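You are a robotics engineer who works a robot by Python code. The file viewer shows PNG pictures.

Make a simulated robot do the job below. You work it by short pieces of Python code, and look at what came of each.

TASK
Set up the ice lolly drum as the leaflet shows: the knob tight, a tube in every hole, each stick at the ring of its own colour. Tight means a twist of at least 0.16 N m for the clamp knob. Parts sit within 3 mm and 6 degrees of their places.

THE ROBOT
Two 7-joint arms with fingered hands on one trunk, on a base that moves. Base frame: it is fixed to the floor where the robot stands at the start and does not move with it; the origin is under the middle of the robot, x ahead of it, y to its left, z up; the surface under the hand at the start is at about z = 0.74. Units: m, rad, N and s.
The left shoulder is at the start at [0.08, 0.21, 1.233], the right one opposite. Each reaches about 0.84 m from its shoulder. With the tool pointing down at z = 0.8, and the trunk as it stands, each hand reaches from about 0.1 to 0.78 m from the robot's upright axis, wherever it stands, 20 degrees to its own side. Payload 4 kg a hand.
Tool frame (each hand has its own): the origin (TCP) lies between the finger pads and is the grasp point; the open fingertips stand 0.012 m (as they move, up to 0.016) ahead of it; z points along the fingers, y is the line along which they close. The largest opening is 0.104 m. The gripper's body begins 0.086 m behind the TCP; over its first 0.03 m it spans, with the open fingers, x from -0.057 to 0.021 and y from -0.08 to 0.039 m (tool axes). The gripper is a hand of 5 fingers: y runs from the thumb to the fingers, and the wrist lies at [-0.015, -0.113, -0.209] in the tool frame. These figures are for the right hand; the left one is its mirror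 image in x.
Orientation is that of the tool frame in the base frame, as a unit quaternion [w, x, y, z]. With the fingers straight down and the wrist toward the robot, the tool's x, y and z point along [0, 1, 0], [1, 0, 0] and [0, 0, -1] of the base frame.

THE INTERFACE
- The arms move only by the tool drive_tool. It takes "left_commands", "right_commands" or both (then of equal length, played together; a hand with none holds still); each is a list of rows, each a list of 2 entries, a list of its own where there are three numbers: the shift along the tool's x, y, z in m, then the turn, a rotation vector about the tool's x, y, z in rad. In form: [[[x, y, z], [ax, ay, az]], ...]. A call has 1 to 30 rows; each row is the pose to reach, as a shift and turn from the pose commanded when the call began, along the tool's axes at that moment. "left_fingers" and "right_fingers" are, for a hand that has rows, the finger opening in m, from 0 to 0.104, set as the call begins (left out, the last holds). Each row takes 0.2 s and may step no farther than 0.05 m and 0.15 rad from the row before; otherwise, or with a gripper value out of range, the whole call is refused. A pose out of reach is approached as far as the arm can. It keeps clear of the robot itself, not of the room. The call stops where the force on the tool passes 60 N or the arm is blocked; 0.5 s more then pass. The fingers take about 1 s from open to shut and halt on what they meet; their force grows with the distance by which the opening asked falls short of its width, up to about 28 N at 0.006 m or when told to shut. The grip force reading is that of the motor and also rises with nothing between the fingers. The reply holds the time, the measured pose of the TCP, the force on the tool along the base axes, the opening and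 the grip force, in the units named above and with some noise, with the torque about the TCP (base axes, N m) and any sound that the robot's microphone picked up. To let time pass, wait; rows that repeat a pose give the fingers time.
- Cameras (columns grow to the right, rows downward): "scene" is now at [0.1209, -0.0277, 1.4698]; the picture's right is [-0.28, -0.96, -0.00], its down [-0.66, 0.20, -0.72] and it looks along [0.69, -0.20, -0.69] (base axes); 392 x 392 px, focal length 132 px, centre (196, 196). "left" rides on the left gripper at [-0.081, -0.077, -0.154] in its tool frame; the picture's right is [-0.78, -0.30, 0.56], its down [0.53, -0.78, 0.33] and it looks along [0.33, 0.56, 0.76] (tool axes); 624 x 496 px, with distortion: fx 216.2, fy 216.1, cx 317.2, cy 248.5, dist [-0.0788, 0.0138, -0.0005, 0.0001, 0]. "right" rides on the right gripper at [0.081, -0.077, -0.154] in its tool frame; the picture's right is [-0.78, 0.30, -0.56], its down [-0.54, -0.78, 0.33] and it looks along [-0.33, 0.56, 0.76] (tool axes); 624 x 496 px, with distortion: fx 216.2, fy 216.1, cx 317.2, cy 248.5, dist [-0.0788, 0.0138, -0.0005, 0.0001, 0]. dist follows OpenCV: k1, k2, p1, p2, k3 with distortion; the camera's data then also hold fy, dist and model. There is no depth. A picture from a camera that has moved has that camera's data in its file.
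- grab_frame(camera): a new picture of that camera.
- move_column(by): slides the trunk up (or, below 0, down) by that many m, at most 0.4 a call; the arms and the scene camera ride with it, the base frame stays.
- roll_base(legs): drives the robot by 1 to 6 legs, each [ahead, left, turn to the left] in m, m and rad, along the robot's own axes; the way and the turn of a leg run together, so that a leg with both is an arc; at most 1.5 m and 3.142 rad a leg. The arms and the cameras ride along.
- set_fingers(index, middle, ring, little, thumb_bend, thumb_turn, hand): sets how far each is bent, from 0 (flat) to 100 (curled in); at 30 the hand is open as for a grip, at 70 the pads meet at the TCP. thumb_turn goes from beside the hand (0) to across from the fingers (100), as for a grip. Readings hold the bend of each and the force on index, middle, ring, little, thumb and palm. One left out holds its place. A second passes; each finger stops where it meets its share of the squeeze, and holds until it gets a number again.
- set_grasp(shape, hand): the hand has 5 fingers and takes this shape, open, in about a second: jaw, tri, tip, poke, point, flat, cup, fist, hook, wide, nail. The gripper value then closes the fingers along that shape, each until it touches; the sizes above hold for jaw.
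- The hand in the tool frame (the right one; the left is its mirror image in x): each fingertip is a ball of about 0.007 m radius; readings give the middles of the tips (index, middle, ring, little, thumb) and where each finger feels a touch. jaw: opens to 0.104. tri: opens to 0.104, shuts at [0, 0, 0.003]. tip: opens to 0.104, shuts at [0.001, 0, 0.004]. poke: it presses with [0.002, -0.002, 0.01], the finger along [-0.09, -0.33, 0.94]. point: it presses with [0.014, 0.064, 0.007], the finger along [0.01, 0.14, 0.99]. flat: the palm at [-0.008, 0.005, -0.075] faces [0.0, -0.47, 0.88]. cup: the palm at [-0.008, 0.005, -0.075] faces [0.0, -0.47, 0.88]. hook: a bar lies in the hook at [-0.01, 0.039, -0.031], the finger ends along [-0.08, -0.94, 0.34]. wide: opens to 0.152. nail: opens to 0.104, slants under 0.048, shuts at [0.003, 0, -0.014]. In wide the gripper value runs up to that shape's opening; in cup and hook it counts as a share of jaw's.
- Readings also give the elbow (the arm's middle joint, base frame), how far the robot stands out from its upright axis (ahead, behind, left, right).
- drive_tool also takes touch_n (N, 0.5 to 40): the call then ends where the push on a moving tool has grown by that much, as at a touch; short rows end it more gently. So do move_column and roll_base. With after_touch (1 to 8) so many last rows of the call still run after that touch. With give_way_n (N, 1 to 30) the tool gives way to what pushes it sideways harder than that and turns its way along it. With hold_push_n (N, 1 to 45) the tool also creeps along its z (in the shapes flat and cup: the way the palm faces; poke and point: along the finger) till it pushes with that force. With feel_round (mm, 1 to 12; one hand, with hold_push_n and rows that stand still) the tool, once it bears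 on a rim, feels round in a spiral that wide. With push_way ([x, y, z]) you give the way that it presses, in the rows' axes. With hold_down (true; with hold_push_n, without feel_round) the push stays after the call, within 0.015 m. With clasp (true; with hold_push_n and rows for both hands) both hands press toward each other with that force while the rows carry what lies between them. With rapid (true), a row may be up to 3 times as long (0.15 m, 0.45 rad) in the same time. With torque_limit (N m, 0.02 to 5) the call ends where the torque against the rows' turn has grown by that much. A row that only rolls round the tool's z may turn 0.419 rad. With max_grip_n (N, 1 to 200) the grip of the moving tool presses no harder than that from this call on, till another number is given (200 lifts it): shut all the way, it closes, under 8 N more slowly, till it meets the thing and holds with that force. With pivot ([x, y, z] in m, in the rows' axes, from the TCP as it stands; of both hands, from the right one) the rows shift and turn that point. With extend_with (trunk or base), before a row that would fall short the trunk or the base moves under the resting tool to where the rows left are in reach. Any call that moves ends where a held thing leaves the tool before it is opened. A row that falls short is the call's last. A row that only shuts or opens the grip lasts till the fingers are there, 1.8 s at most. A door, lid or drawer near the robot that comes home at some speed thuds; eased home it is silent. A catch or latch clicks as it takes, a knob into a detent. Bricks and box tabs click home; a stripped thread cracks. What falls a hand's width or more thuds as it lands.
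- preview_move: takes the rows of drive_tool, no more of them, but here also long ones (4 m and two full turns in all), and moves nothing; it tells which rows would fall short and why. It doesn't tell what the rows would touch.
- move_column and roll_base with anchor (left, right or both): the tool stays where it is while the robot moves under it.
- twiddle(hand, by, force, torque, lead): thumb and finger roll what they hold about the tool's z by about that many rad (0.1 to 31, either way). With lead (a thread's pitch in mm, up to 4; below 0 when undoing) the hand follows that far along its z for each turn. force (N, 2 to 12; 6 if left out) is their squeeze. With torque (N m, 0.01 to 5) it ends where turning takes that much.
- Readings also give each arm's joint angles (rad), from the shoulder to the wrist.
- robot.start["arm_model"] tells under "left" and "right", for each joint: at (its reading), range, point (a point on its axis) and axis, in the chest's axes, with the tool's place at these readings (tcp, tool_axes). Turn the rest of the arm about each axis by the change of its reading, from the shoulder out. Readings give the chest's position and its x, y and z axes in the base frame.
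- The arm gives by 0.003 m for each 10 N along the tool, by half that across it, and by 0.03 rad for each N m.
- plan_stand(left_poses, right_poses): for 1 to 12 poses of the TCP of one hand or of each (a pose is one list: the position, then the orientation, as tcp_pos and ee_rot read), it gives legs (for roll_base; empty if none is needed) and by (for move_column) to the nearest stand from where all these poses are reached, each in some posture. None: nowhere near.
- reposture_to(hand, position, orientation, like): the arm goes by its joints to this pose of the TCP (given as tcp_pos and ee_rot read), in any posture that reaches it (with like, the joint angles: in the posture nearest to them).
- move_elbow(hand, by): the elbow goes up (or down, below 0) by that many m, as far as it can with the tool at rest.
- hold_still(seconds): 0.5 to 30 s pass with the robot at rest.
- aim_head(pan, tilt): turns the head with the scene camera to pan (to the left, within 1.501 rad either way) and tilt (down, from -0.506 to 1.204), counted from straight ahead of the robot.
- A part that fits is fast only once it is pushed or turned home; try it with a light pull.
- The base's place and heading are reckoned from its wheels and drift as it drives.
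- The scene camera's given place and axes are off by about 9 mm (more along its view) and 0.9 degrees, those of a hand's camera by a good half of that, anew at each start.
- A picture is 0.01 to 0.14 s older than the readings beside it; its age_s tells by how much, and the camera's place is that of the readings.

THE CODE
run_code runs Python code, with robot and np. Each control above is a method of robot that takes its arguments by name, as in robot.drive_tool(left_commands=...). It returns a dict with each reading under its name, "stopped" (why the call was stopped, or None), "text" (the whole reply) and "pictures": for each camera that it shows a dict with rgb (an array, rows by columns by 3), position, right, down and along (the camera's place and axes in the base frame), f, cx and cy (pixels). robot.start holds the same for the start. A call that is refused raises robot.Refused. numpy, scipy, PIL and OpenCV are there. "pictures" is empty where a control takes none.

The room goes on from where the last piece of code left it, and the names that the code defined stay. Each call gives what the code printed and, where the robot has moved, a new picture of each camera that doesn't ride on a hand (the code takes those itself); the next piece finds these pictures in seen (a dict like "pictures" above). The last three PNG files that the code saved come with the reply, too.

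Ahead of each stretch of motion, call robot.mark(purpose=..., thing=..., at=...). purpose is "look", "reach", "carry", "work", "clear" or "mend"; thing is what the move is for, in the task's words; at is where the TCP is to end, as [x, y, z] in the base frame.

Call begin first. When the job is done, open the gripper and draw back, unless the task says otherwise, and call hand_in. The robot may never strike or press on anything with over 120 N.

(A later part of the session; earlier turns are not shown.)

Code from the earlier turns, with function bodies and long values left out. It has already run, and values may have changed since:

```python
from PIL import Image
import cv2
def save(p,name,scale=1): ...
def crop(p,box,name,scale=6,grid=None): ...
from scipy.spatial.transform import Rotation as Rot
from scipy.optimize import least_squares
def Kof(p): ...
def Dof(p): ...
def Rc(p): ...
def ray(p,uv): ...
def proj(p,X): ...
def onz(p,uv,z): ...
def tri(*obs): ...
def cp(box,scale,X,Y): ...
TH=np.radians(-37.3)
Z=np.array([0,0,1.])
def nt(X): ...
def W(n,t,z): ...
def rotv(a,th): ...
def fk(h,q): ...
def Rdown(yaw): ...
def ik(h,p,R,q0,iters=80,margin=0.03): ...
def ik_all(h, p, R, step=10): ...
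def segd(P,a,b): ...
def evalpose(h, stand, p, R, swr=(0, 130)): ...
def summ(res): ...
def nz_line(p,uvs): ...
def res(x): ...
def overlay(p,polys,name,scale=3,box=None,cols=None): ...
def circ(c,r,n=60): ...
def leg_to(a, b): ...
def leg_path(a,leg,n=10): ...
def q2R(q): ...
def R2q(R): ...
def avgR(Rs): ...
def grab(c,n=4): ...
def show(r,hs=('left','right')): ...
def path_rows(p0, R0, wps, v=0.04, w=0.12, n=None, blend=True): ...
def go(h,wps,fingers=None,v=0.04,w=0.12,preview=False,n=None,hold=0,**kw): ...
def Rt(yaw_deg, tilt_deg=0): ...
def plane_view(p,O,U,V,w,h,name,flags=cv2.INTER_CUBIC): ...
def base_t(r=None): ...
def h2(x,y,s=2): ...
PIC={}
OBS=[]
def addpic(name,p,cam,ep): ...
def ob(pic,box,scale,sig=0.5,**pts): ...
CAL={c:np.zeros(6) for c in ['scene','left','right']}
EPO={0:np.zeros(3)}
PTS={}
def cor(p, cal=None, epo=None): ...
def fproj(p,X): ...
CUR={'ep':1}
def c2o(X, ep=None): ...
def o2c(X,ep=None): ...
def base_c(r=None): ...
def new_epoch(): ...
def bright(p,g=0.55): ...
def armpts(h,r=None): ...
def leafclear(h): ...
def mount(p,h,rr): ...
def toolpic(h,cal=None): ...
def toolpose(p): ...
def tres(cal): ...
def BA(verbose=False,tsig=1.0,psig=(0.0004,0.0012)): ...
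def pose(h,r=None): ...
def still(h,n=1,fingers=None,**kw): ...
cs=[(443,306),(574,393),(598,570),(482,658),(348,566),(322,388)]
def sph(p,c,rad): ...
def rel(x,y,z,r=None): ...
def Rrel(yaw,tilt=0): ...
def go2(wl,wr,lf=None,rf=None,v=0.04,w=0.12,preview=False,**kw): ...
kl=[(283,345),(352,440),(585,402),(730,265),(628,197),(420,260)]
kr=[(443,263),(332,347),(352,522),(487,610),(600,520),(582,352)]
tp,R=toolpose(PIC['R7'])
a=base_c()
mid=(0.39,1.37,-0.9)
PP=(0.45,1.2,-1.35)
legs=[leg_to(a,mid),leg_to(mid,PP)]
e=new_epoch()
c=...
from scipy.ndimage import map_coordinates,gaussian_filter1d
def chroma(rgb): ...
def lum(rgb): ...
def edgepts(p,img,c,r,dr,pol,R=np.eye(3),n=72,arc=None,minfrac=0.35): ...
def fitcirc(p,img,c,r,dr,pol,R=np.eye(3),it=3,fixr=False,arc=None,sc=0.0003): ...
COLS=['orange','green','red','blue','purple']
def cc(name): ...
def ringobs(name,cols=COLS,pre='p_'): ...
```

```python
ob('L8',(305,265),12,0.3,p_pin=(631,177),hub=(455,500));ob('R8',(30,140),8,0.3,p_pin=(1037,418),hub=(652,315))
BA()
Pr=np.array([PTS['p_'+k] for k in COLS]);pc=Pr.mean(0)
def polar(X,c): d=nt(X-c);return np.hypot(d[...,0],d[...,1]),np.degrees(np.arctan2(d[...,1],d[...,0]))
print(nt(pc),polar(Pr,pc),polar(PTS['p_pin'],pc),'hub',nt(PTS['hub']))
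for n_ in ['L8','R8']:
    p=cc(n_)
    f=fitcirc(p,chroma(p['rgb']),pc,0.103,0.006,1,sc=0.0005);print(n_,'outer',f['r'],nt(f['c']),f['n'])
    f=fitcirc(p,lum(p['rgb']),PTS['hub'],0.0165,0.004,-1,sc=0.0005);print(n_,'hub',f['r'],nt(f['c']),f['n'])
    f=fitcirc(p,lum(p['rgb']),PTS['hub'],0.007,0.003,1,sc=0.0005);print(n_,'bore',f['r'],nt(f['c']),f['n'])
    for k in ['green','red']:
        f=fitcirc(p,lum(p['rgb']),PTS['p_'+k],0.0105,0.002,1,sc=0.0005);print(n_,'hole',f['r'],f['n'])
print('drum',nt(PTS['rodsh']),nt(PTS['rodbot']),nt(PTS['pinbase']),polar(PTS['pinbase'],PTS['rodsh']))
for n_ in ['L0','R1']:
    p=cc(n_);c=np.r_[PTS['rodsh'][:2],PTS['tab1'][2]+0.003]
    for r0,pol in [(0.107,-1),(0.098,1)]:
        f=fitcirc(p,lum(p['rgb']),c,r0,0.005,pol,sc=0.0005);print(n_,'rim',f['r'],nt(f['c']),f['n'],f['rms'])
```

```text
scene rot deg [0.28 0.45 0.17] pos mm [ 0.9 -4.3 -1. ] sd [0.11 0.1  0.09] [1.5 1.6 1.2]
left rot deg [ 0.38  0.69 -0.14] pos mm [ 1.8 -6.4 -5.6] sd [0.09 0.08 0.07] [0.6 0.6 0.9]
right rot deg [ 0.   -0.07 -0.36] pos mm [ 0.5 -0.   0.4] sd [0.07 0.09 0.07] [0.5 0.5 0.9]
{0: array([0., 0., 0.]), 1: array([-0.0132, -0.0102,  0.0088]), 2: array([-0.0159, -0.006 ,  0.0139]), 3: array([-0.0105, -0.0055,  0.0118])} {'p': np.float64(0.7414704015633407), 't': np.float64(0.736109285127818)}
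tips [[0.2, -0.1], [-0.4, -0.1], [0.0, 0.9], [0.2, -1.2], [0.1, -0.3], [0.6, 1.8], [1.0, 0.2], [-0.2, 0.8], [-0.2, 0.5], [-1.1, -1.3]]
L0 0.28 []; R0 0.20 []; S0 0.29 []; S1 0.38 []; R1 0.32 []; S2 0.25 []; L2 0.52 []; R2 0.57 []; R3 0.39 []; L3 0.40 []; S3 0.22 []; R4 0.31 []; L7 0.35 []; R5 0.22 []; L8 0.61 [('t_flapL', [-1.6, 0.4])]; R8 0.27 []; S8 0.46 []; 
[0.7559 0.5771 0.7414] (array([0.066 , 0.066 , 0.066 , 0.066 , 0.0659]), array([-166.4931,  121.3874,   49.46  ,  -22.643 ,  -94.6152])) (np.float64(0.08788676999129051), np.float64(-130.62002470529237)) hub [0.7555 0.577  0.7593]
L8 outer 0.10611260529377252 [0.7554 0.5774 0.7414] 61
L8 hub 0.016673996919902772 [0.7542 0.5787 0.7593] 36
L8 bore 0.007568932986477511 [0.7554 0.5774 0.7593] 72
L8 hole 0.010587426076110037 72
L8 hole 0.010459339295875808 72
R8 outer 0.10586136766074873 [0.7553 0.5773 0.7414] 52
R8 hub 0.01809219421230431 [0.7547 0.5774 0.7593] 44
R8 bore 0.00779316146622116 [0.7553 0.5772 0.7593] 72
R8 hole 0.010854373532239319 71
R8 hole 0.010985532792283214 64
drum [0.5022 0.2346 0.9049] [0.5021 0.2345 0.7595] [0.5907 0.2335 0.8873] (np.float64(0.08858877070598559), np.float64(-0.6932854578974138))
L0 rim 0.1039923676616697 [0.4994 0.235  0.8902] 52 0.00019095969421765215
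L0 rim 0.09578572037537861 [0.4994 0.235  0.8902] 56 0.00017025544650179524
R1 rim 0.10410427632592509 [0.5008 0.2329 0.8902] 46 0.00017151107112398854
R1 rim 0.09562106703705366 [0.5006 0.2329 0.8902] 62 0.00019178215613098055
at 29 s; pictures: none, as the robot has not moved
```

```python
def summ2(res): return ' '.join(f'{r[0]}:{r[2]:.2f}(q6 {r[3][5]:.1f})' for r in res if r[0] in (10,30,50))
b=base_c()
for yaw in [-85,-95,-105]:
    res=evalpose('left',(*b,1.233),[0.755,0.577,0.754],Rdown(np.radians(yaw)));print('pick',yaw,[(int(x[0]),x[4].tolist(),x[2]) for x in res if x[0] in (0,30,60)])
for st in [(0.02,0.15,0,1.33),(0.02,0.10,0.15,1.33),(0.0,0.1,0.15,1.30),(0.02,0.10,0.15,1.38)]:
    print(st)
    for nm,h,p,yaw in [('plate hi','left',[0.5,0.235,0.97],35),('plate','left',[0.5,0.235,0.9],35),('knob','right',[0.5,0.235,0.92],20),('knob','right',[0.5,0.235,0.92],60),('tube0','right',[0.618,0.013,0.87],10),('tube4','right',[0.618,-0.208,0.87],0),('tube4hi','right',[0.618,-0.208,1.02],0),('hole hi','right',[0.436,0.235,1.04],20),('hole far','right',[0.555,0.275,0.9],20),('stick0hi','right',[0.445,0.013,1.0],10),('stick4','right',[0.445,-0.208,0.85],0),('stick4hi','right',[0.445,-0.208,1.0],0)]:
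        print('  ',nm,summ2(evalpose(h,st,p,Rdown(np.radians(yaw)))))
hub=c2o(PTS['hub'])
robot.mark(purpose='reach',thing='the plate with the rings',at=[hub[0],hub[1],0.754])
r=show(robot.set_grasp(shape='tri',hand='left'),('left',));print(r['left_fingertips'])
```

```text
pick -85 [(0, [0.71, 0.99, 1.0], np.float64(0.6)), (30, [0.77, 0.99, 1.01], np.float64(0.6)), (60, [0.81, 0.98, 1.05], np.float64(0.6))]
pick -95 [(0, [0.72, 0.98, 1.01], np.float64(0.55)), (30, [0.77, 0.98, 1.02], np.float64(0.55)), (60, [0.81, 0.97, 1.05], np.float64(0.55))]
pick -105 [(0, [0.73, 0.97, 1.02], np.float64(0.46)), (30, [0.77, 0.98, 1.03], np.float64(0.46)), (60, [0.81, 0.97, 1.06], np.float64(0.46))]
(0.02, 0.15, 0, 1.33)
   plate hi 10:0.28(q6 -1.7) 30:0.20(q6 -1.8) 50:0.20(q6 -1.8)
   plate 10:0.48(q6 -1.5) 30:0.40(q6 -1.6) 50:0.38(q6 -1.6)
   knob 10:0.82(q6 -1.2) 30:0.81(q6 -1.2) 50:0.84(q6 -1.2)
   knob 10:0.83(q6 -1.2) 30:0.94(q6 -1.1) 50:1.08(q6 -0.9)
   tube0 10:1.07(q6 -0.9) 30:1.11(q6 -0.9) 50:1.11(q6 -0.8)
   tube4 10:0.97(q6 -0.9) 30:0.97(q6 -0.9) 50:0.93(q6 -0.8)
   tube4hi 10:0.64(q6 -1.4) 30:0.74(q6 -1.3) 50:0.87(q6 -1.1)
   hole hi 10:0.36(q6 -1.6) 30:0.35(q6 -1.7) 50:0.41(q6 -1.6)
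   hole far 10:0.98(q6 -1.0) 30:0.97(q6 -1.0) 50:0.98(q6 -1.0)
   stick0hi 10:0.49(q6 -1.5) 30:0.49(q6 -1.4) 50:0.49(q6 -1.4)
   stick4 10:0.69(q6 -1.0) 50:0.03(q6 -0.8)
   stick4hi 10:0.49(q6 -1.5) 30:0.23(q6 -1.4) 50:0.15(q6 -1.2)
(0.02, 0.1, 0.15, 1.33)
   plate hi 10:0.37(q6 -1.6) 30:0.30(q6 -1.7) 50:0.30(q6 -1.7)
   plate 10:0.56(q6 -1.4) 30:0.49(q6 -1.5) 50:0.48(q6 -1.5)
   knob 10:0.78(q6 -1.2) 30:0.76(q6 -1.2) 50:0.78(q6 -1.2)
   knob 10:0.85(q6 -1.1) 30:0.95(q6 -1.1) 50:1.08(q6 -0.9)
   tube0 10:1.03(q6 -1.0) 30:1.06(q6 -0.9) 50:1.11(q6 -0.9)
   tube4 10:1.03(q6 -1.0) 30:0.80(q6 -0.9) 50:0.67(q6 -0.8)
   tube4hi 10:0.58(q6 -1.4) 30:0.68(q6 -1.3) 50:0.67(q6 -1.2)
   hole hi 10:0.33(q6 -1.7) 30:0.30(q6 -1.7) 50:0.35(q6 -1.7)
   hole far 10:0.95(q6 -1.1) 30:0.93(q6 -1.1) 50:0.96(q6 -1.1)
   stick0hi 10:0.11(q6 -1.5) 10:0.42(q6 -1.5) 30:0.42(q6 -1.5) 50:0.42(q6 -1.4)
   stick4 10:0.85(q6 -1.0)
   stick4hi 10:0.49(q6 -1.5)
(0.0, 0.1, 0.15, 1.3)
   plate hi 10:0.32(q6 -1.7) 30:0.26(q6 -1.8) 50:0.26(q6 -1.7)
   plate 10:0.51(q6 -1.5) 30:0.44(q6 -1.6) 50:0.44(q6 -1.6)
   knob 10:0.72(q6 -1.3) 30:0.71(q6 -1.3) 50:0.74(q6 -1.3)
   knob 10:0.78(q6 -1.2) 30:0.88(q6 -1.1) 50:1.02(q6 -1.0)
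   tube0 10:0.96(q6 -1.1) 30:0.99(q6 -1.0) 50:1.06(q6 -0.9)
   tube4 10:0.96(q6 -1.1) 30:0.89(q6 -1.0) 50:0.74(q6 -0.9)
   tube4hi 10:0.53(q6 -1.5) 30:0.63(q6 -1.4) 50:0.75(q6 -1.2)
   hole hi 10:0.27(q6 -1.7) 30:0.26(q6 -1.8) 50:0.32(q6 -1.7)
   hole far 10:0.90(q6 -1.1) 30:0.89(q6 -1.1) 50:0.92(q6 -1.1)
   stick0hi 10:0.37(q6 -1.6) 30:0.41(q6 -1.6) 50:0.44(q6 -1.5)
   stick4 10:0.81(q6 -1.1)
   stick4hi 10:0.04(q6 -1.6) 10:0.38(q6 -1.6) 30:0.12(q6 -1.5) 50:0.05(q6 -1.3)
(0.02, 0.1, 0.15, 1.38)
   plate hi 10:0.51(q6 -1.5) 30:0.44(q6 -1.6) 50:0.43(q6 -1.6)
   plate 10:0.70(q6 -1.3) 30:0.63(q6 -1.4) 50:0.61(q6 -1.4)
   knob 10:0.93(q6 -1.1) 30:0.91(q6 -1.1) 50:0.92(q6 -1.1)
   knob 10:1.00(q6 -1.0) 30:1.09(q6 -0.9) 50:1.18(q6 -0.8)
   tube0 10:1.06(q6 -0.8) 30:1.06(q6 -0.8) 50:1.06(q6 -0.8)
   tube4 10:1.01(q6 -0.8) 30:0.86(q6 -0.8) 50:0.73(q6 -0.7)
   tube4hi 10:0.73(q6 -1.3) 30:0.81(q6 -1.2) 50:0.65(q6 -1.1)
   hole hi 10:0.48(q6 -1.5) 30:0.45(q6 -1.6) 50:0.48(q6 -1.5)
   hole far 10:0.82(q6 -0.9) 30:0.82(q6 -0.9) 50:0.82(q6 -0.9)
   stick0hi 10:0.52(q6 -1.3) 30:0.39(q6 -1.3) 50:0.52(q6 -1.3)
   stick4 10:0.98(q6 -0.8)
   stick4hi 10:0.58(q6 -1.3)
t 30.4 stopped None base [1.0966, 0.6843, -2.001] chest z 1.2329
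  left tcp [0.991  0.2373 1.0626] nt [0.6445 0.7893 1.0626] yaw_t -92.3 z-axis [-0.199 -0.239 -0.95 ] F [0.8, 0.6, -0.1] M [-0.01, -0.01, 0.0] w 0.1022 g 0.0
     q [-0.129, 0.396, -0.159, 2.29, 0.017, -1.717, 0.065] elbow nt [0.69  1.077 0.946] ff [0.0, 0.0, 0.0, 0.1, 0.0, 0.0]
  * right_touch : [[0.0008, 0.0169, 0.0013], None, None, None, [0.0013, -0.0187, 0.0027]]
[[-0.0091, 0.0576, 0.0032], [0.0085, 0.0588, 0.0045], [0.0253, -0.0074, -0.0522], [0.0363, -0.009, -0.0571], [0.0003, -0.0587, 0.0022]]
at 30 s; pictures: scene
```

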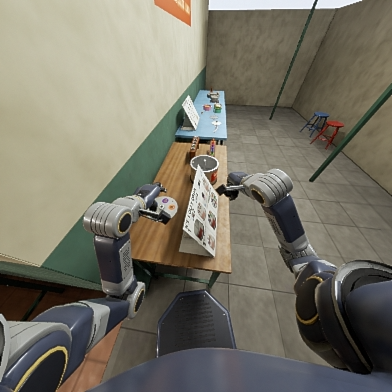

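```python
hub=c2o(np.r_[pc[:2]*0.5+PTS['hub'][:2]*0.5,PTS['hub'][2]]);Rp=Rt(-97.5)
wps=[(hub+W(-0.02,0.05,0.15),Rt(-97,4)),(np.r_[hub[:2],0.805],Rp)]
go('left',wps,preview=True)
r=go('left',wps,fingers=0.056)
print(leafclear('left'),armpts('left')[[3,5]],r['left_fingertips'])
addpic('L9',grab('left',6),'left',CUR['ep']);save(PIC['L9'],'a.png',2);crop(PIC['L9'],(290,200,450,380),'b.png',6,10)
```

```text
11 every row is in reach
left fingertips at the last pose, as now bent (base frame): [[0.905, -0.027, 0.803], [0.917, -0.04, 0.802], [0.975, -0.005, 0.858], [0.984, -0.011, 0.863], [0.994, 0.05, 0.804]]
t 33.1 stopped None base [1.0966, 0.6843, -2.001] chest z 1.2323
  left tcp [0.9506 0.007  0.8046] nt [0.7519 0.5816 0.8046] yaw_t -97.6 z-axis [-0.     0.004 -1.   ] F [-0.2, 0.4, -0.4] M [0.01, 0.04, -0.01] w 0.0557 g 0.0
     q [0.028, 0.752, -0.065, 0.808, 0.286, -0.953, -0.408] elbow nt [0.724 0.991 0.998] ff [0.0, 0.1, 0.0, 0.0, 0.0, 0.0]
  * right_touch : [[0.0018, 0.0155, -0.0005], None, None, None, [0.0022, -0.0157, 0.0018]]
  * left joints allow a turn about the tool's z of : [0.698, -1.396]
0.207 [[0.7233 0.9819 0.9993]
 [0.7847 0.688  1.0154]] [[-0.009, 0.0348, 0.004], [0.0086, 0.0351, 0.0031], [0.0246, -0.0073, -0.0558], [0.0353, -0.0082, -0.0618], [0.0, -0.0364, 0.0025]]
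at 33 s; pictures: scene, a.png, b.png
```

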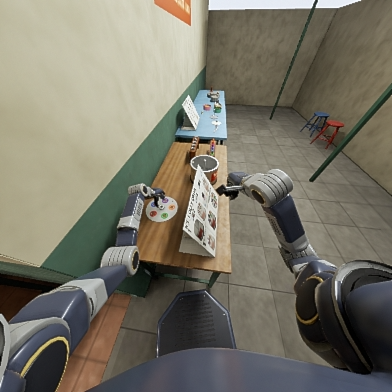

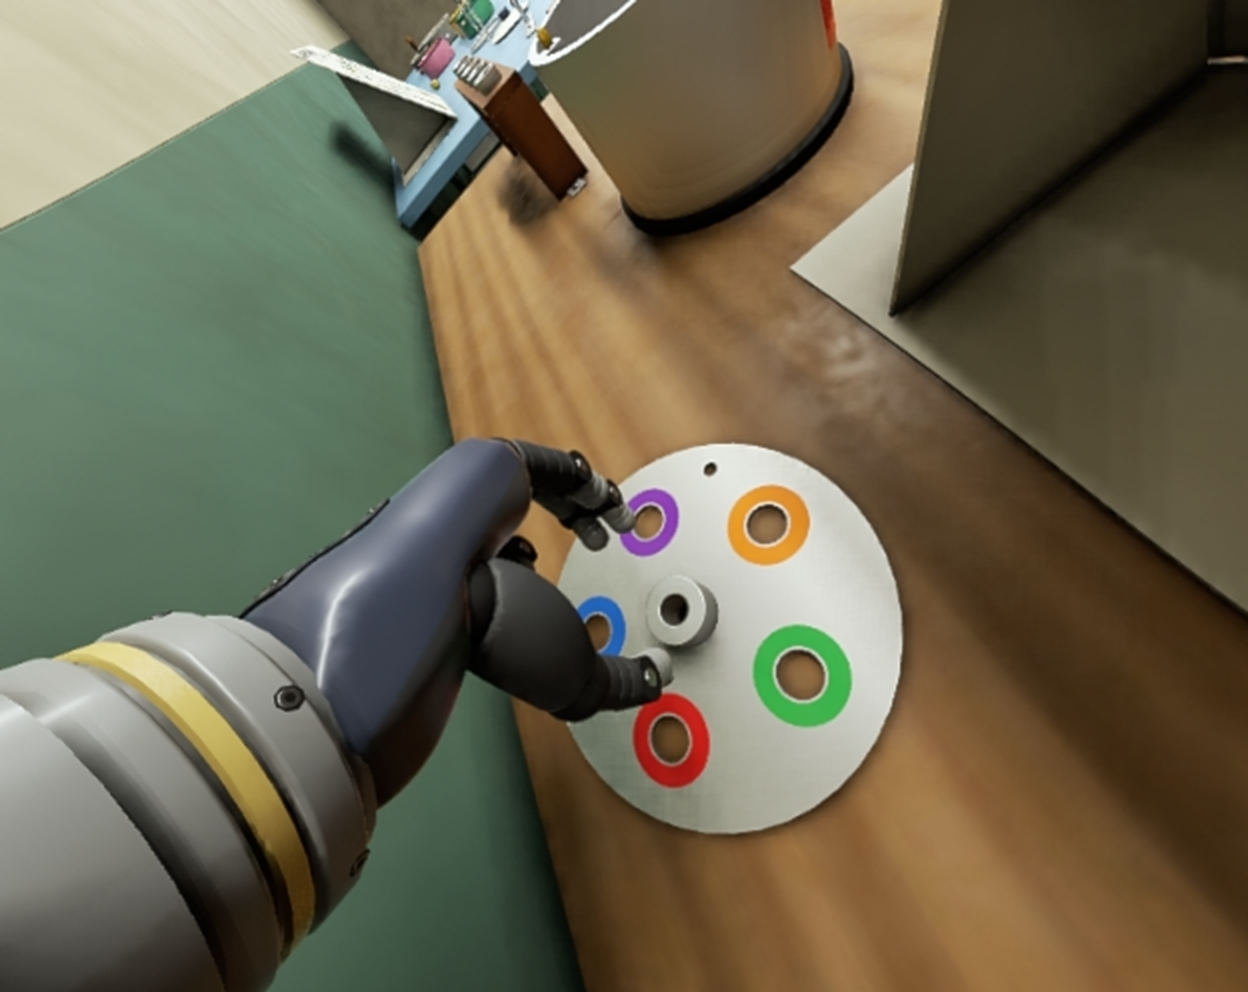

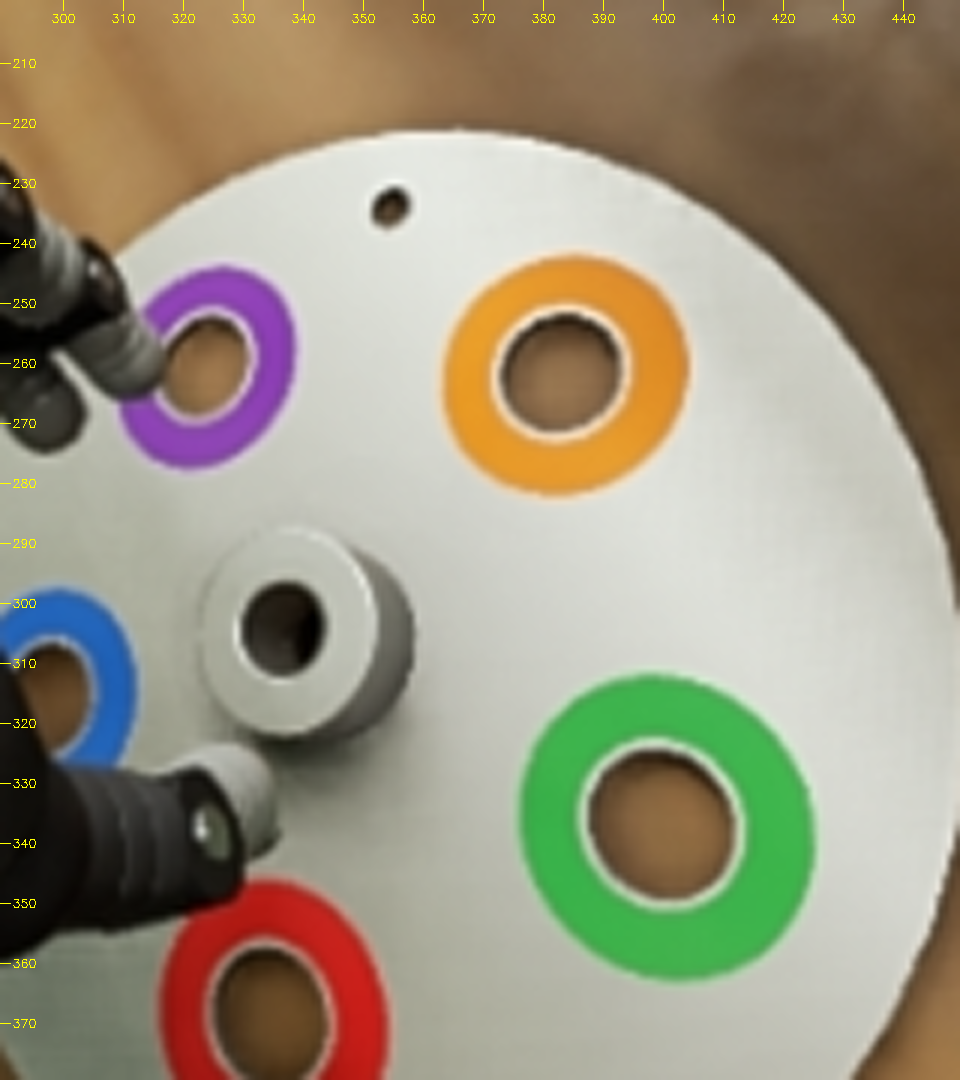

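```python
for k in ['orange','green','red','purple']:
    p=cc('L9');f=fitcirc(p,chroma(p['rgb']),PTS['p_'+k],0.022,0.004,-1,sc=0.0003);OBS.append(('L9','p_'+k,fproj(p,f['c'][None])[0],0.15));print(k,(1e3*(f['c']-PTS['p_'+k])).round(1),f['r'],f['n'])
p=cc('L9')
for k,r0,dr in [('p_pin',0.0037,0.002),('hub',0.0078,0.003)]:
    f=fitcirc(p,lum(p['rgb']),PTS[k]+(f['c']-PTS['p_purple'] if k=='p_pin' else 0),r0,dr,1);OBS.append(('L9',k,fproj(p,f['c'][None])[0],0.2));print(k,(1e3*(f['c']-PTS[k])).round(1),f['r'],f['n'])
ob('L9',(0,0),2,0.7,t_flapR=(789,267))
BA()
RING_ANG=dict(orange=-36,green=-108,red=180,blue=108,purple=36)
def ringloc(k,R_=0.066): a=np.radians(RING_ANG[k]);return np.array([R_*np.cos(a),R_*np.sin(a),0])
PLATE=[(ringloc(k),0.022,'c',-1,0.003) for k in COLS]+[(np.array([0.088,0,0]),0.0037,'l',1,0.002),(np.array([0,0,0.018]),0.0078,'l',1,0.002)]
def fitmodel(pics,model,c,R,it=4,free=(1,1,1,1,1,1),verbose=True,wide=1.0):
    ims=[{'c':chroma(p['rgb']),'l':lum(p['rgb'])} for p in pics];c=np.array(c,float);free=np.array(free,bool)
    for k in range(it):
        data=[]
        for p,im in zip(pics,ims):
            for j,(o,r0,ch,pol,dr) in enumerate(model):
                E=edgepts(p,im[ch],c+R@o,r0,dr*(wide if k==0 else 1 if k==1 else 0.6),pol,R,n=int(np.clip(r0*3000,24,120)))
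                if len(E)>5:
                    d=E-p['position'];data.append((j,p['position'],d/np.linalg.norm(d,axis=1)[:,None]))
        def f(y):
            x=np.zeros(6);x[free]=y[:free.sum()];dr_=y[free.sum():]
            R2=Rot.from_rotvec(x[3:]).as_matrix()@R;c2=c+x[:3];r=[]
            for j,o_,d in data:
                cj=c2+R2@model[j][0];nrm=R2[:,2];t=((cj-o_)@nrm)/(d@nrm)
                r.append(np.linalg.norm(o_+t[:,None]*d-cj,axis=1)-model[j][1]-dr_[j])
            return np.concatenate(r+[dr_*0.5])
        s=least_squares(f,np.zeros(free.sum()+len(model)),loss='cauchy',f_scale=0.0003 if k>0 else 0.0008,x_scale=0.001)
        x=np.zeros(6);x[free]=s.x[:free.sum()];c=c+x[:3];R=Rot.from_rotvec(x[3:]).as_matrix()@R
    if verbose: print('fit n',len(s.fun),'inl',(np.abs(s.fun)<0.0005).sum(),'med mm',round(np.median(np.abs(s.fun))*1e3,3),'dr',(s.x[free.sum():]*1e3).round(2))
    return c,R
Pr=np.array([PTS['p_'+k] for k in COLS]);pc=Pr.mean(0);print('BA',nt(c2o(pc)),nt(c2o(PTS['hub'])),polar(Pr,pc)[0])
c,R=fitmodel([cor(PIC['L9'])],PLATE,c2o(pc),rotv(Z,TH+np.radians(-130.6)-EPO[3][2]));print('PnP',nt(c),R[:,2],np.degrees(np.arctan2(R[1,0],R[0,0])-TH))
p=cor(PIC['L9']);f=fitcirc(p,lum(p['rgb']),c+R@[0,0,0.018],0.017,0.003,-1);print(f['r'],f['n'],nt(f['c']))
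print(nt(toolpose(PIC['L9'])[0]))
plate_c,plate_R=c,R
```

```text
orange [-0.8  0.2  0. ] 0.02249253220861707 72
green [-0.8  0.   0. ] 0.022763656422123274 72
red [-1. -0.  0.] 0.022600960023695143 68
purple [-0.9  0.1  0. ] 0.02244509888793843 62
p_pin [-0.9  0.4  0. ] 0.004237890803934694 72
hub [-0.8  0.1  0. ] 0.00833262232400779 72
scene rot deg [0.28 0.46 0.19] pos mm [ 1.  -4.3 -0.9] sd [0.11 0.1  0.09] [1.5 1.6 1.2]
left rot deg [ 0.39  0.68 -0.12] pos mm [ 1.8 -6.4 -5.6] sd [0.08 0.08 0.07] [0.6 0.5 0.9]
right rot deg [-0.   -0.04 -0.34] pos mm [0.4 0.  0.4] sd [0.07 0.08 0.07] [0.5 0.5 0.8]
{0: array([0., 0., 0.]), 1: array([-0.0121, -0.0104,  0.0084]), 2: array([-0.0161, -0.0061,  0.0147]), 3: array([-0.0097, -0.0056,  0.012 ])} {'p': np.float64(0.7413910001614701), 't': np.float64(0.7383475600737908)}
tips [[0.2, -0.2], [-0.4, -0.2], [0.0, 0.8], [0.3, -1.3], [0.1, -0.4], [0.7, 1.8], [0.9, 0.3], [-0.2, 0.8], [-0.2, 0.6], [-1.1, -1.2]]
L0 0.34 []; R0 0.21 []; S0 0.27 []; S1 0.39 []; R1 0.32 []; S2 0.26 []; L2 0.53 [('knobtop', [-1.3, 0.1])]; R2 0.54 []; R3 0.41 []; L3 0.51 []; S3 0.23 []; R4 0.32 []; L7 0.37 []; R5 0.22 []; L8 0.61 [('t_flapL', [-1.2, 0.6])]; R8 0.31 []; S8 0.46 []; L9 0.36 []; 
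BA [0.7532 0.5839 0.7414] [0.7528 0.584  0.7593] [0.066  0.066  0.066  0.066  0.0659]
fit n 344 inl 338 med mm 0.048 dr [0.48 0.76 0.6  0.6  0.4  0.46 0.48]
PnP [0.7528 0.5837 0.7413] [-0.      0.0009  1.    ] -131.33451911067095
0.01776463472851709 37 [0.7523 0.584  0.7593]
[0.7517 0.5825 0.8054]
at 33 s; pictures: none, as the robot has not moved
```

```python
PLATE=[(ringloc(k),0.0225,'c',-1,0.003) for k in COLS]+[(np.array([0.088,0,0]),0.0042,'l',1,0.002),(np.array([0,0,0.018]),0.0083,'l',1,0.002)]
tg=np.r_[plate_c[:2],0.7555]
robot.mark(purpose='reach',thing='the plate with the rings',at=tg.tolist())
r=go('left',[(tg,Rp)],v=0.015)
addpic('L10',grab('left',4),'left',CUR['ep']);tp,R=toolpose(PIC['L10'])
c,Rq=fitmodel([cor(PIC['L10'])],PLATE,plate_c,plate_R);print(nt(tp),nt(c),'plate in tool',(c-tp)@R,(R.T@Rq)[:,2])
crop(PIC['L10'],(260,180,460,380),'a.png',5,10)
```

```text
t 34.7 stopped None base [1.0966, 0.6843, -2.001] chest z 1.2323
  left tcp [0.9546 0.0084 0.7548] nt [0.7543 0.5852 0.7548] yaw_t -97.6 z-axis [-0.002  0.001 -1.   ] F [0.8, -1.2, 0.1] M [-0.02, 0.01, 0.02] w 0.0557 g 0.1
     q [0.024, 0.75, -0.056, 0.644, 0.325, -0.794, -0.476] elbow nt [0.724 0.99  0.997] ff [0.2, 0.3, 0.0, 0.1, 0.0, 0.0]
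  * left_touch : [None, [0.0133, 0.0337, 0.0124], None, None, None]
  * right_touch : [[0.0018, 0.0166, -0.001], None, None, None, [0.0022, -0.0163, 0.0019]]
  * left joints allow a turn about the tool's z of : [0.524, -1.222]
fit n 310 inl 284 med mm 0.075 dr [0.08 0.3  0.04 0.14 0.07 0.08 0.06]
[0.754  0.5854 0.7558] [0.7535 0.5843 0.7414] plate in tool [-0.0003  0.0012  0.0144] [ 0.0003 -0.0014 -1.    ]
at 35 s; pictures: scene, a.png
```

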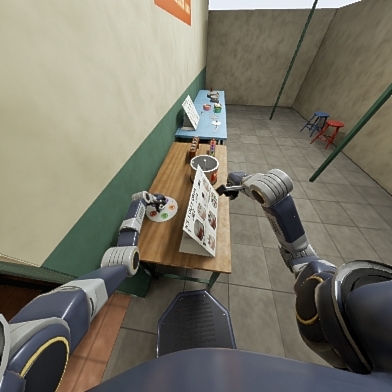

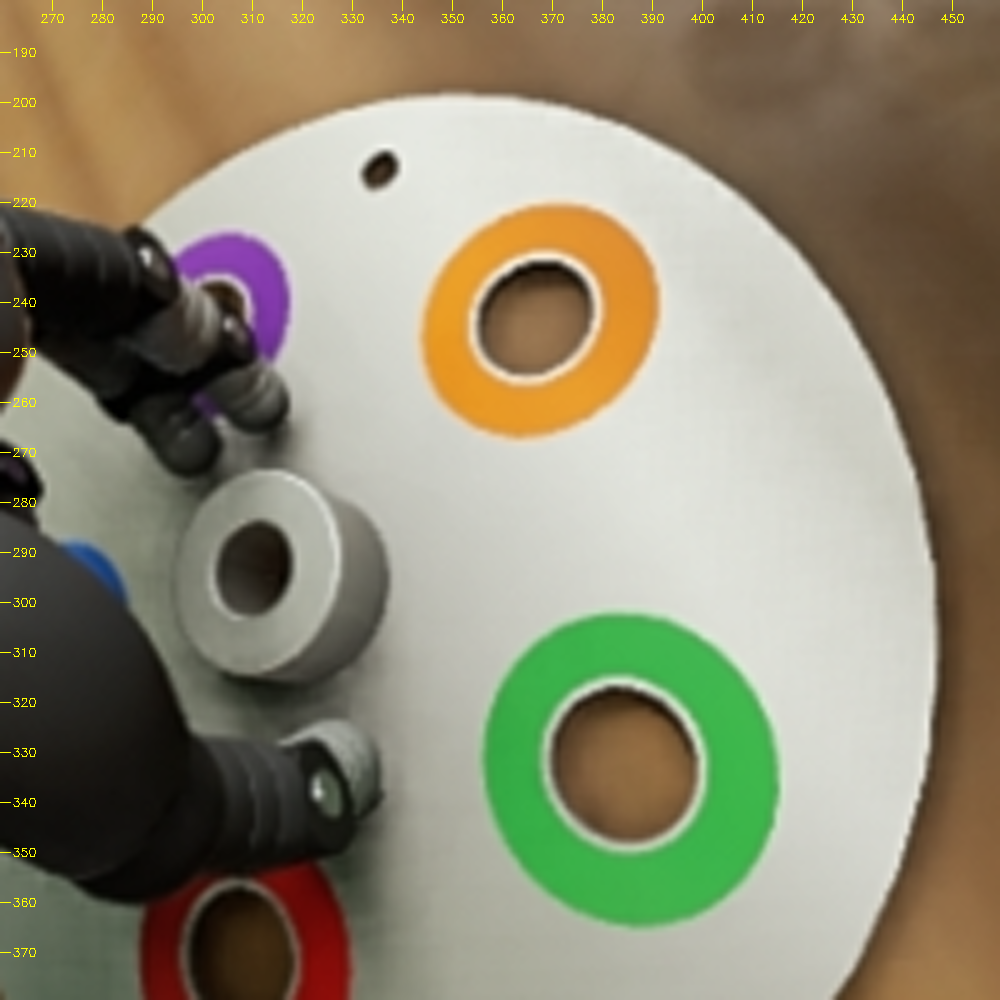

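```python
r=show(robot.drive_tool(left_commands=[[[0,0.001,-0.001],[0,0,0]]]*4,left_fingers=0.0,max_grip_n=22),('left',));print(r['left_fingertips'])
addpic('L11',grab('left',4),'left',CUR['ep']);tp,R=toolpose(PIC['L11'])
c,Rq=fitmodel([cor(PIC['L11'])],PLATE,c,Rq);print(nt(tp),nt(c),'plate in tool',(c-tp)@R,(R.T@Rq)[:,2])
crop(PIC['L11'],(260,180,460,380),'a.png',5,10)
```

```text
t 35.9 stopped None base [1.0966, 0.6844, -2.001] chest z 1.2323
  left tcp [0.9542 0.0076 0.7561] nt [0.7544 0.5843 0.7561] yaw_t -97.6 z-axis [ 0.001  0.002 -1.   ] F [-0.4, -0.6, 0.3] M [0.03, -0.04, 0.02] w 0.0356 g 0.0
     q [0.023, 0.756, -0.056, 0.635, 0.325, -0.792, -0.475] elbow nt [0.726 0.989 1.003] ff [0.3, 0.0, 0.1, 0.0, 0.3, 0.1]
  * left_mean force : [0.45, 0.3, 0.36]
  * left_touch : [[-0.0076, 0.015, 0.0036], None, None, None, None]
  * right_mean force : [0.15, -0.15, -0.44]
  * right_touch : [[0.0025, 0.0153, -0.0012], None, None, None, [0.0016, -0.0162, 0.0019]]
  * left joints allow a turn about the tool's z of : [0.524, -1.222]
[[-0.0089, 0.0209, 0.0041], [0.0089, 0.0218, 0.0027], [0.0246, -0.0073, -0.0558], [0.0353, -0.0082, -0.0618], [0.0, -0.0278, 0.003]]
fit n 331 inl 302 med mm 0.09 dr [0.08 0.32 0.04 0.32 0.08 0.04 0.1 ]
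[0.7546 0.5826 0.7559] [0.7543 0.5827 0.7411] plate in tool [-0.0002  0.      0.0148] [-0.0006 -0.0029 -1.    ]
at 36 s; pictures: scene, a.png
```

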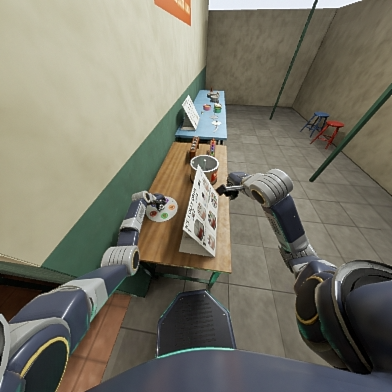

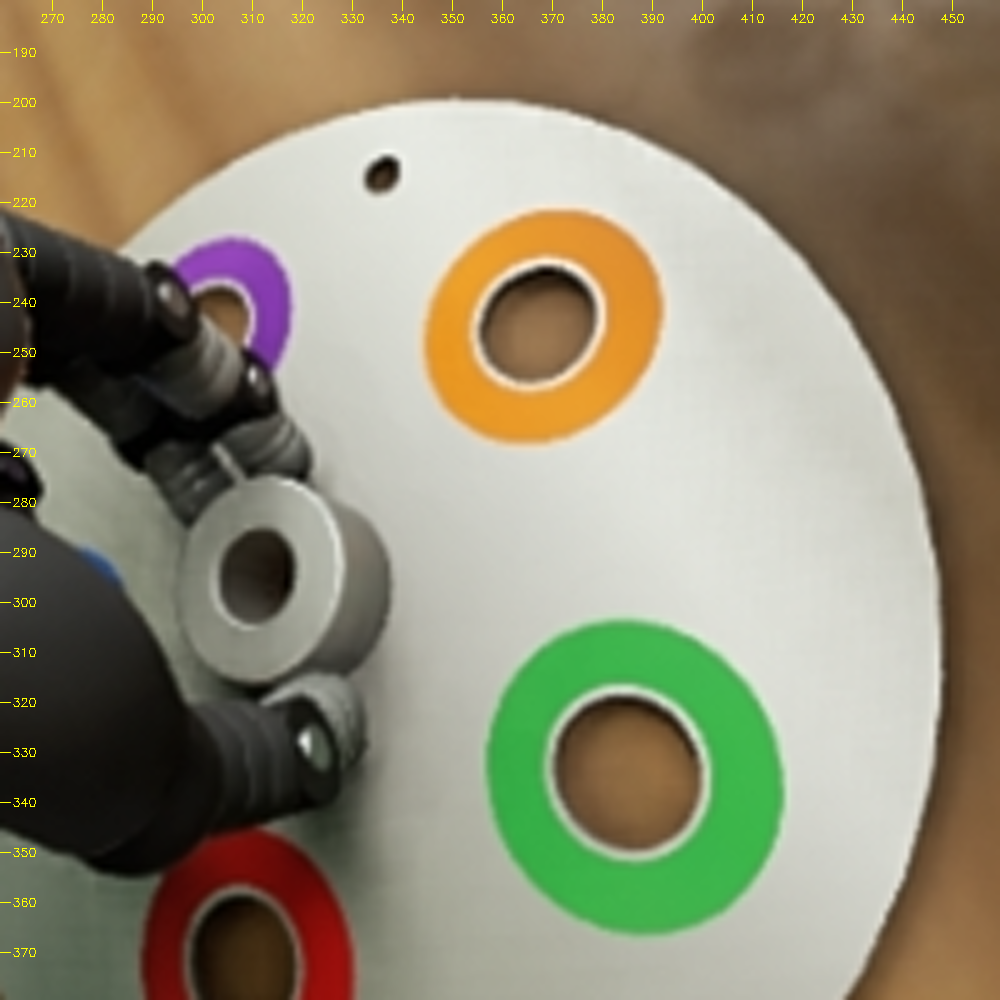

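```python
r=still('left',2);print(r['left_fingertips'])
```

```text
t 37.5 stopped None base [1.0966, 0.6843, -2.001] chest z 1.2323
  left tcp [0.9516 0.008  0.7575] nt [0.7521 0.583  0.7575] yaw_t -97.5 z-axis [-0.002  0.001 -1.   ] F [-0.5, -0.3, 0.3] M [-0.06, 0.1, -0.02] w 0.0247 g 15.3
     q [0.021, 0.756, -0.056, 0.641, 0.323, -0.794, -0.471] elbow nt [0.726 0.989 1.003] ff [6.2, 6.1, 0.0, 0.1, 12.3, 0.0]
  * left_mean force : [0.18, -0.38, 0.23]
  * left_touch : [[-0.0075, 0.0144, 0.0024], [0.0054, 0.0144, 0.0105], None, None, [-0.0002, -0.02, 0.0029]]
  * right_mean force : [0.01, 0.09, -0.23]
  * left joints allow a turn about the tool's z of : [0.524, -1.222]
[[-0.0089, 0.0167, 0.004], [0.0091, 0.0155, 0.004], [0.0252, -0.0068, -0.0642], [0.0359, -0.0066, -0.0694], [-0.0001, -0.0213, 0.003]]
at 38 s; pictures: scene
```

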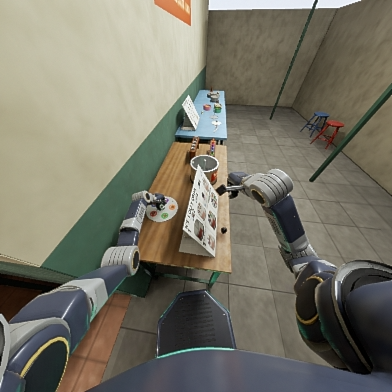

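```python
print(r['text'])
for n_,c_ in [('R12','right'),('L12','left'),('S12','scene')]: addpic(n_,grab(c_,6),c_,CUR['ep'])
save(PIC['R12'],'a.png',2);crop(PIC['S12'],(170,150,280,290),'b.png',8,10);crop(PIC['L12'],(260,180,460,380),'c.png',5,10)
```

```text
t: 37.5
left_tcp_pos: [0.9516, 0.008, 0.7575]
left_ee_rot: [0.0, 0.924, -0.381, -0.001]
left_contact_force: [-0.5, -0.3, 0.3]
left_mean force: [0.18, -0.38, 0.23]
left_moment: [-0.06, 0.1, -0.02]
left_gripper_width: 0.0247
left_gripper_force: 15.3
left_shape: tri
left_bend: [63.0, 63.0, 100.0, 100.0, 58.0, 100.0]
left_finger forces: [6.2, 6.1, 0.0, 0.1, 12.3, 0.0]
left_fingertips: [[-0.0089, 0.0167, 0.004], [0.0091, 0.0155, 0.004], [0.0252, -0.0068, -0.0642], [0.0359, -0.0066, -0.0694], [-0.0001, -0.0213, 0.003]]
left_touch: [[-0.0075, 0.0144, 0.0024], [0.0054, 0.0144, 0.0105], -, -, [-0.0002, -0.02, 0.0029]]
left_joint angles: [0.021, 0.756, -0.056, 0.641, 0.323, -0.794, -0.471]
left_elbow: [1.1771, 0.3465, 1.0027]
right_tcp_pos: [0.7254, 0.3367, 1.0703]
right_ee_rot: [0.102, 0.971, -0.215, -0.021]
right_contact_force: [-0.1, 0.3, -0.5]
right_mean force: [0.01, 0.09, -0.23]
right_moment: [0.05, 0.02, 0.01]
right_gripper_width: 0.0239
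right_gripper_force: 0.1
right_shape: tip
right_bend: [66.0, 100.0, 100.0, 100.0, 61.0, 100.0]
right_finger forces: [0.0, 0.1, 0.0, 0.1, 0.0, 0.0]
right_fingertips: [[0.0017, 0.0139, 0.0024], [-0.0096, -0.0031, -0.0579], [-0.0258, -0.0041, -0.0648], [-0.0361, -0.0055, -0.07], [0.0008, -0.0149, 0.0015]]
right_joint angles: [0.742, 0.798, -0.894, 2.21, 0.403, -1.805, 0.557]
right_elbow: [0.6742, 0.6379, 1.0117]
left joints allow a turn about the tool's z of: [0.524, -1.222]
trunk travel left (down, up): [-0.608, 0.232]
robot x, y, heading: [1.0966, 0.6843, -2.001]
stands out: [0.732, 0.27, 0.276, 0.43]
chest position: [1.0923, 0.6817, 1.2323]
chest axes: [[-0.4212, -0.9069, -0.0029], [0.907, -0.4212, 0.0002], [-0.0014, -0.0026, 1.0]]
head pan, tilt: [-0.101, 0.852]
at 46 s; pictures: a.png, b.png, c.png
```

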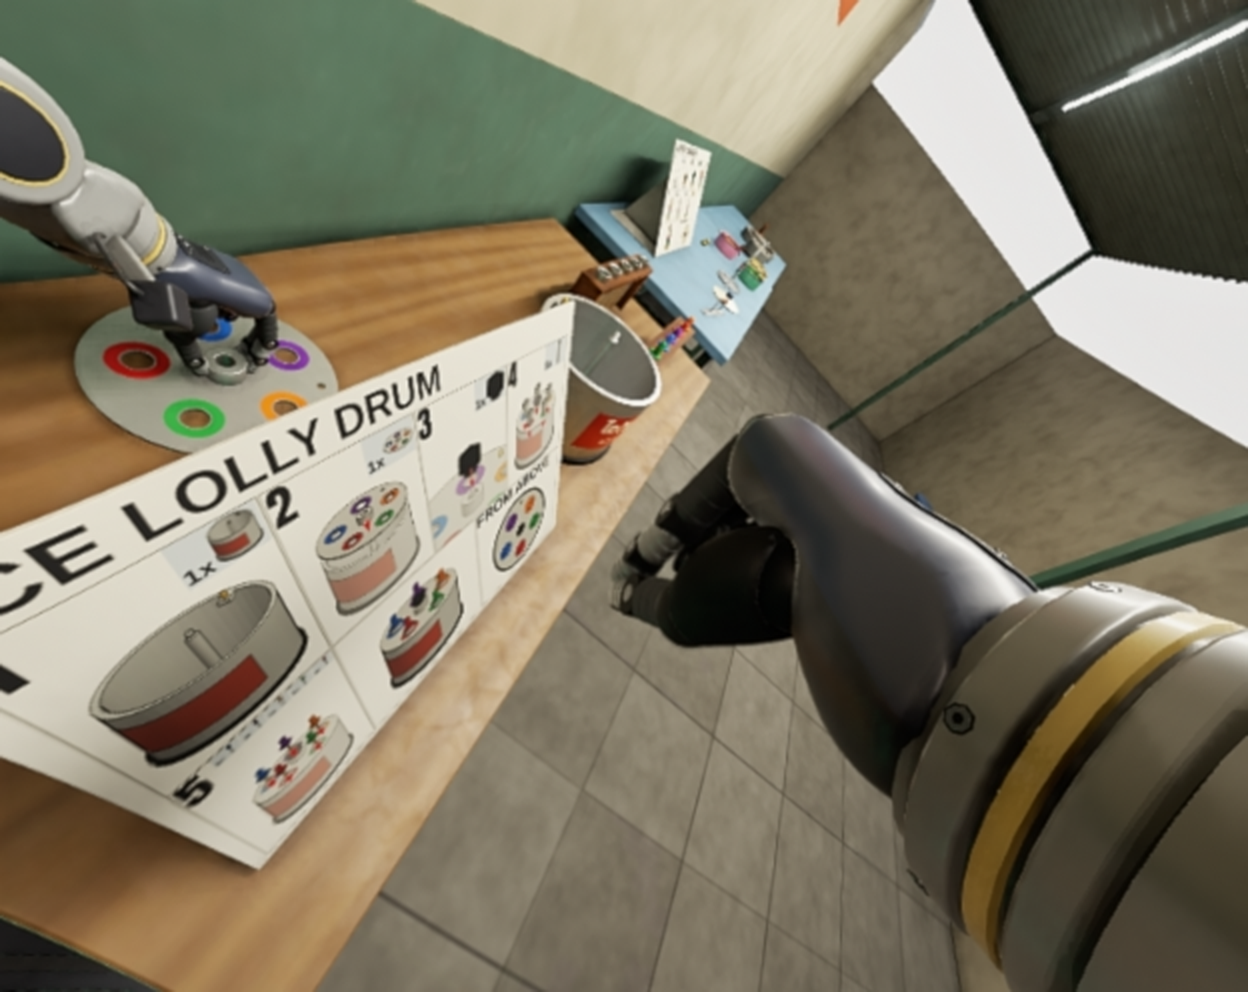

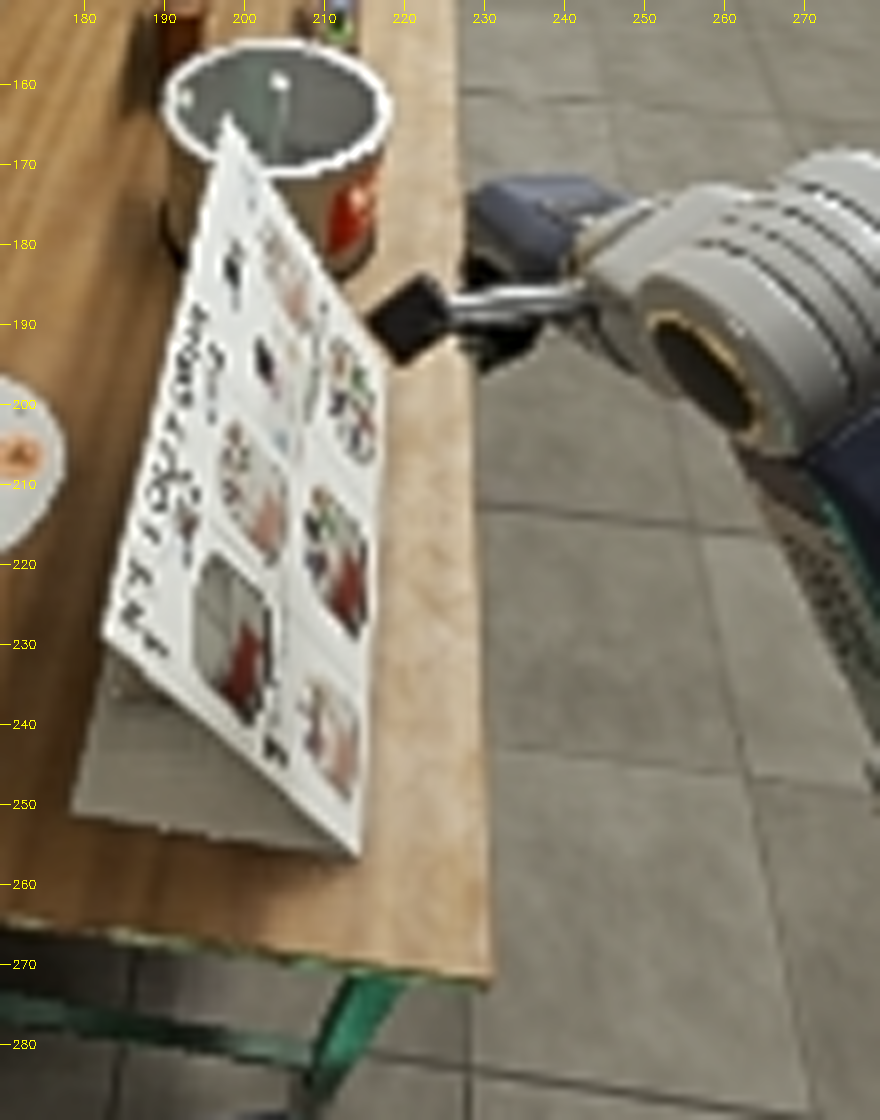

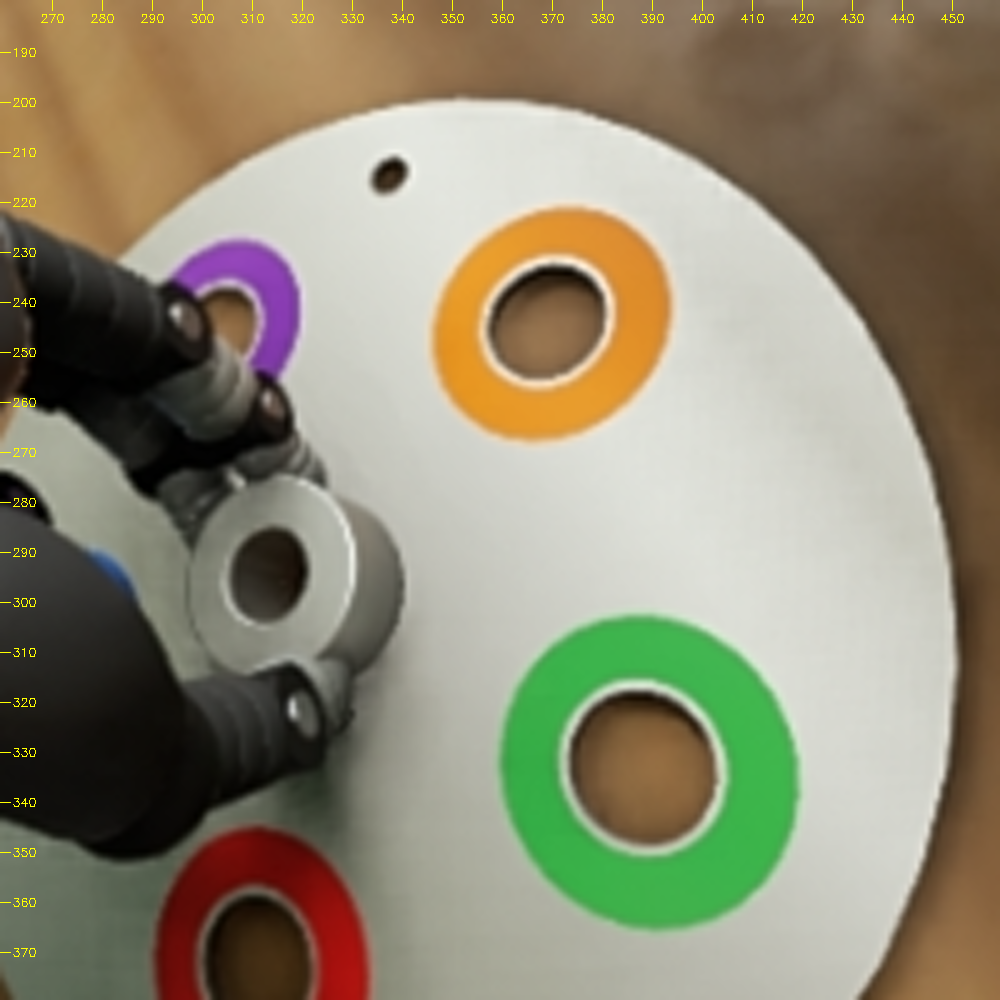

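```python
S=grab('scene',4);save(S,'a.png',3)
d=np.abs(S['rgb'].astype(int)-PIC['S8']['rgb'].astype(int)).max(2)
Image.fromarray(np.clip(d*4,0,255).astype(np.uint8)).resize((1176,1176)).save('b.png')
print(nt(o2c(onz(cor(PIC['S12']),(224,231),0.75))))
save(grab('left',3),'c.png',2)
```

```text
[0.3435 0.7033 0.75  ]
at 50 s; pictures: a.png, b.png, c.png
```

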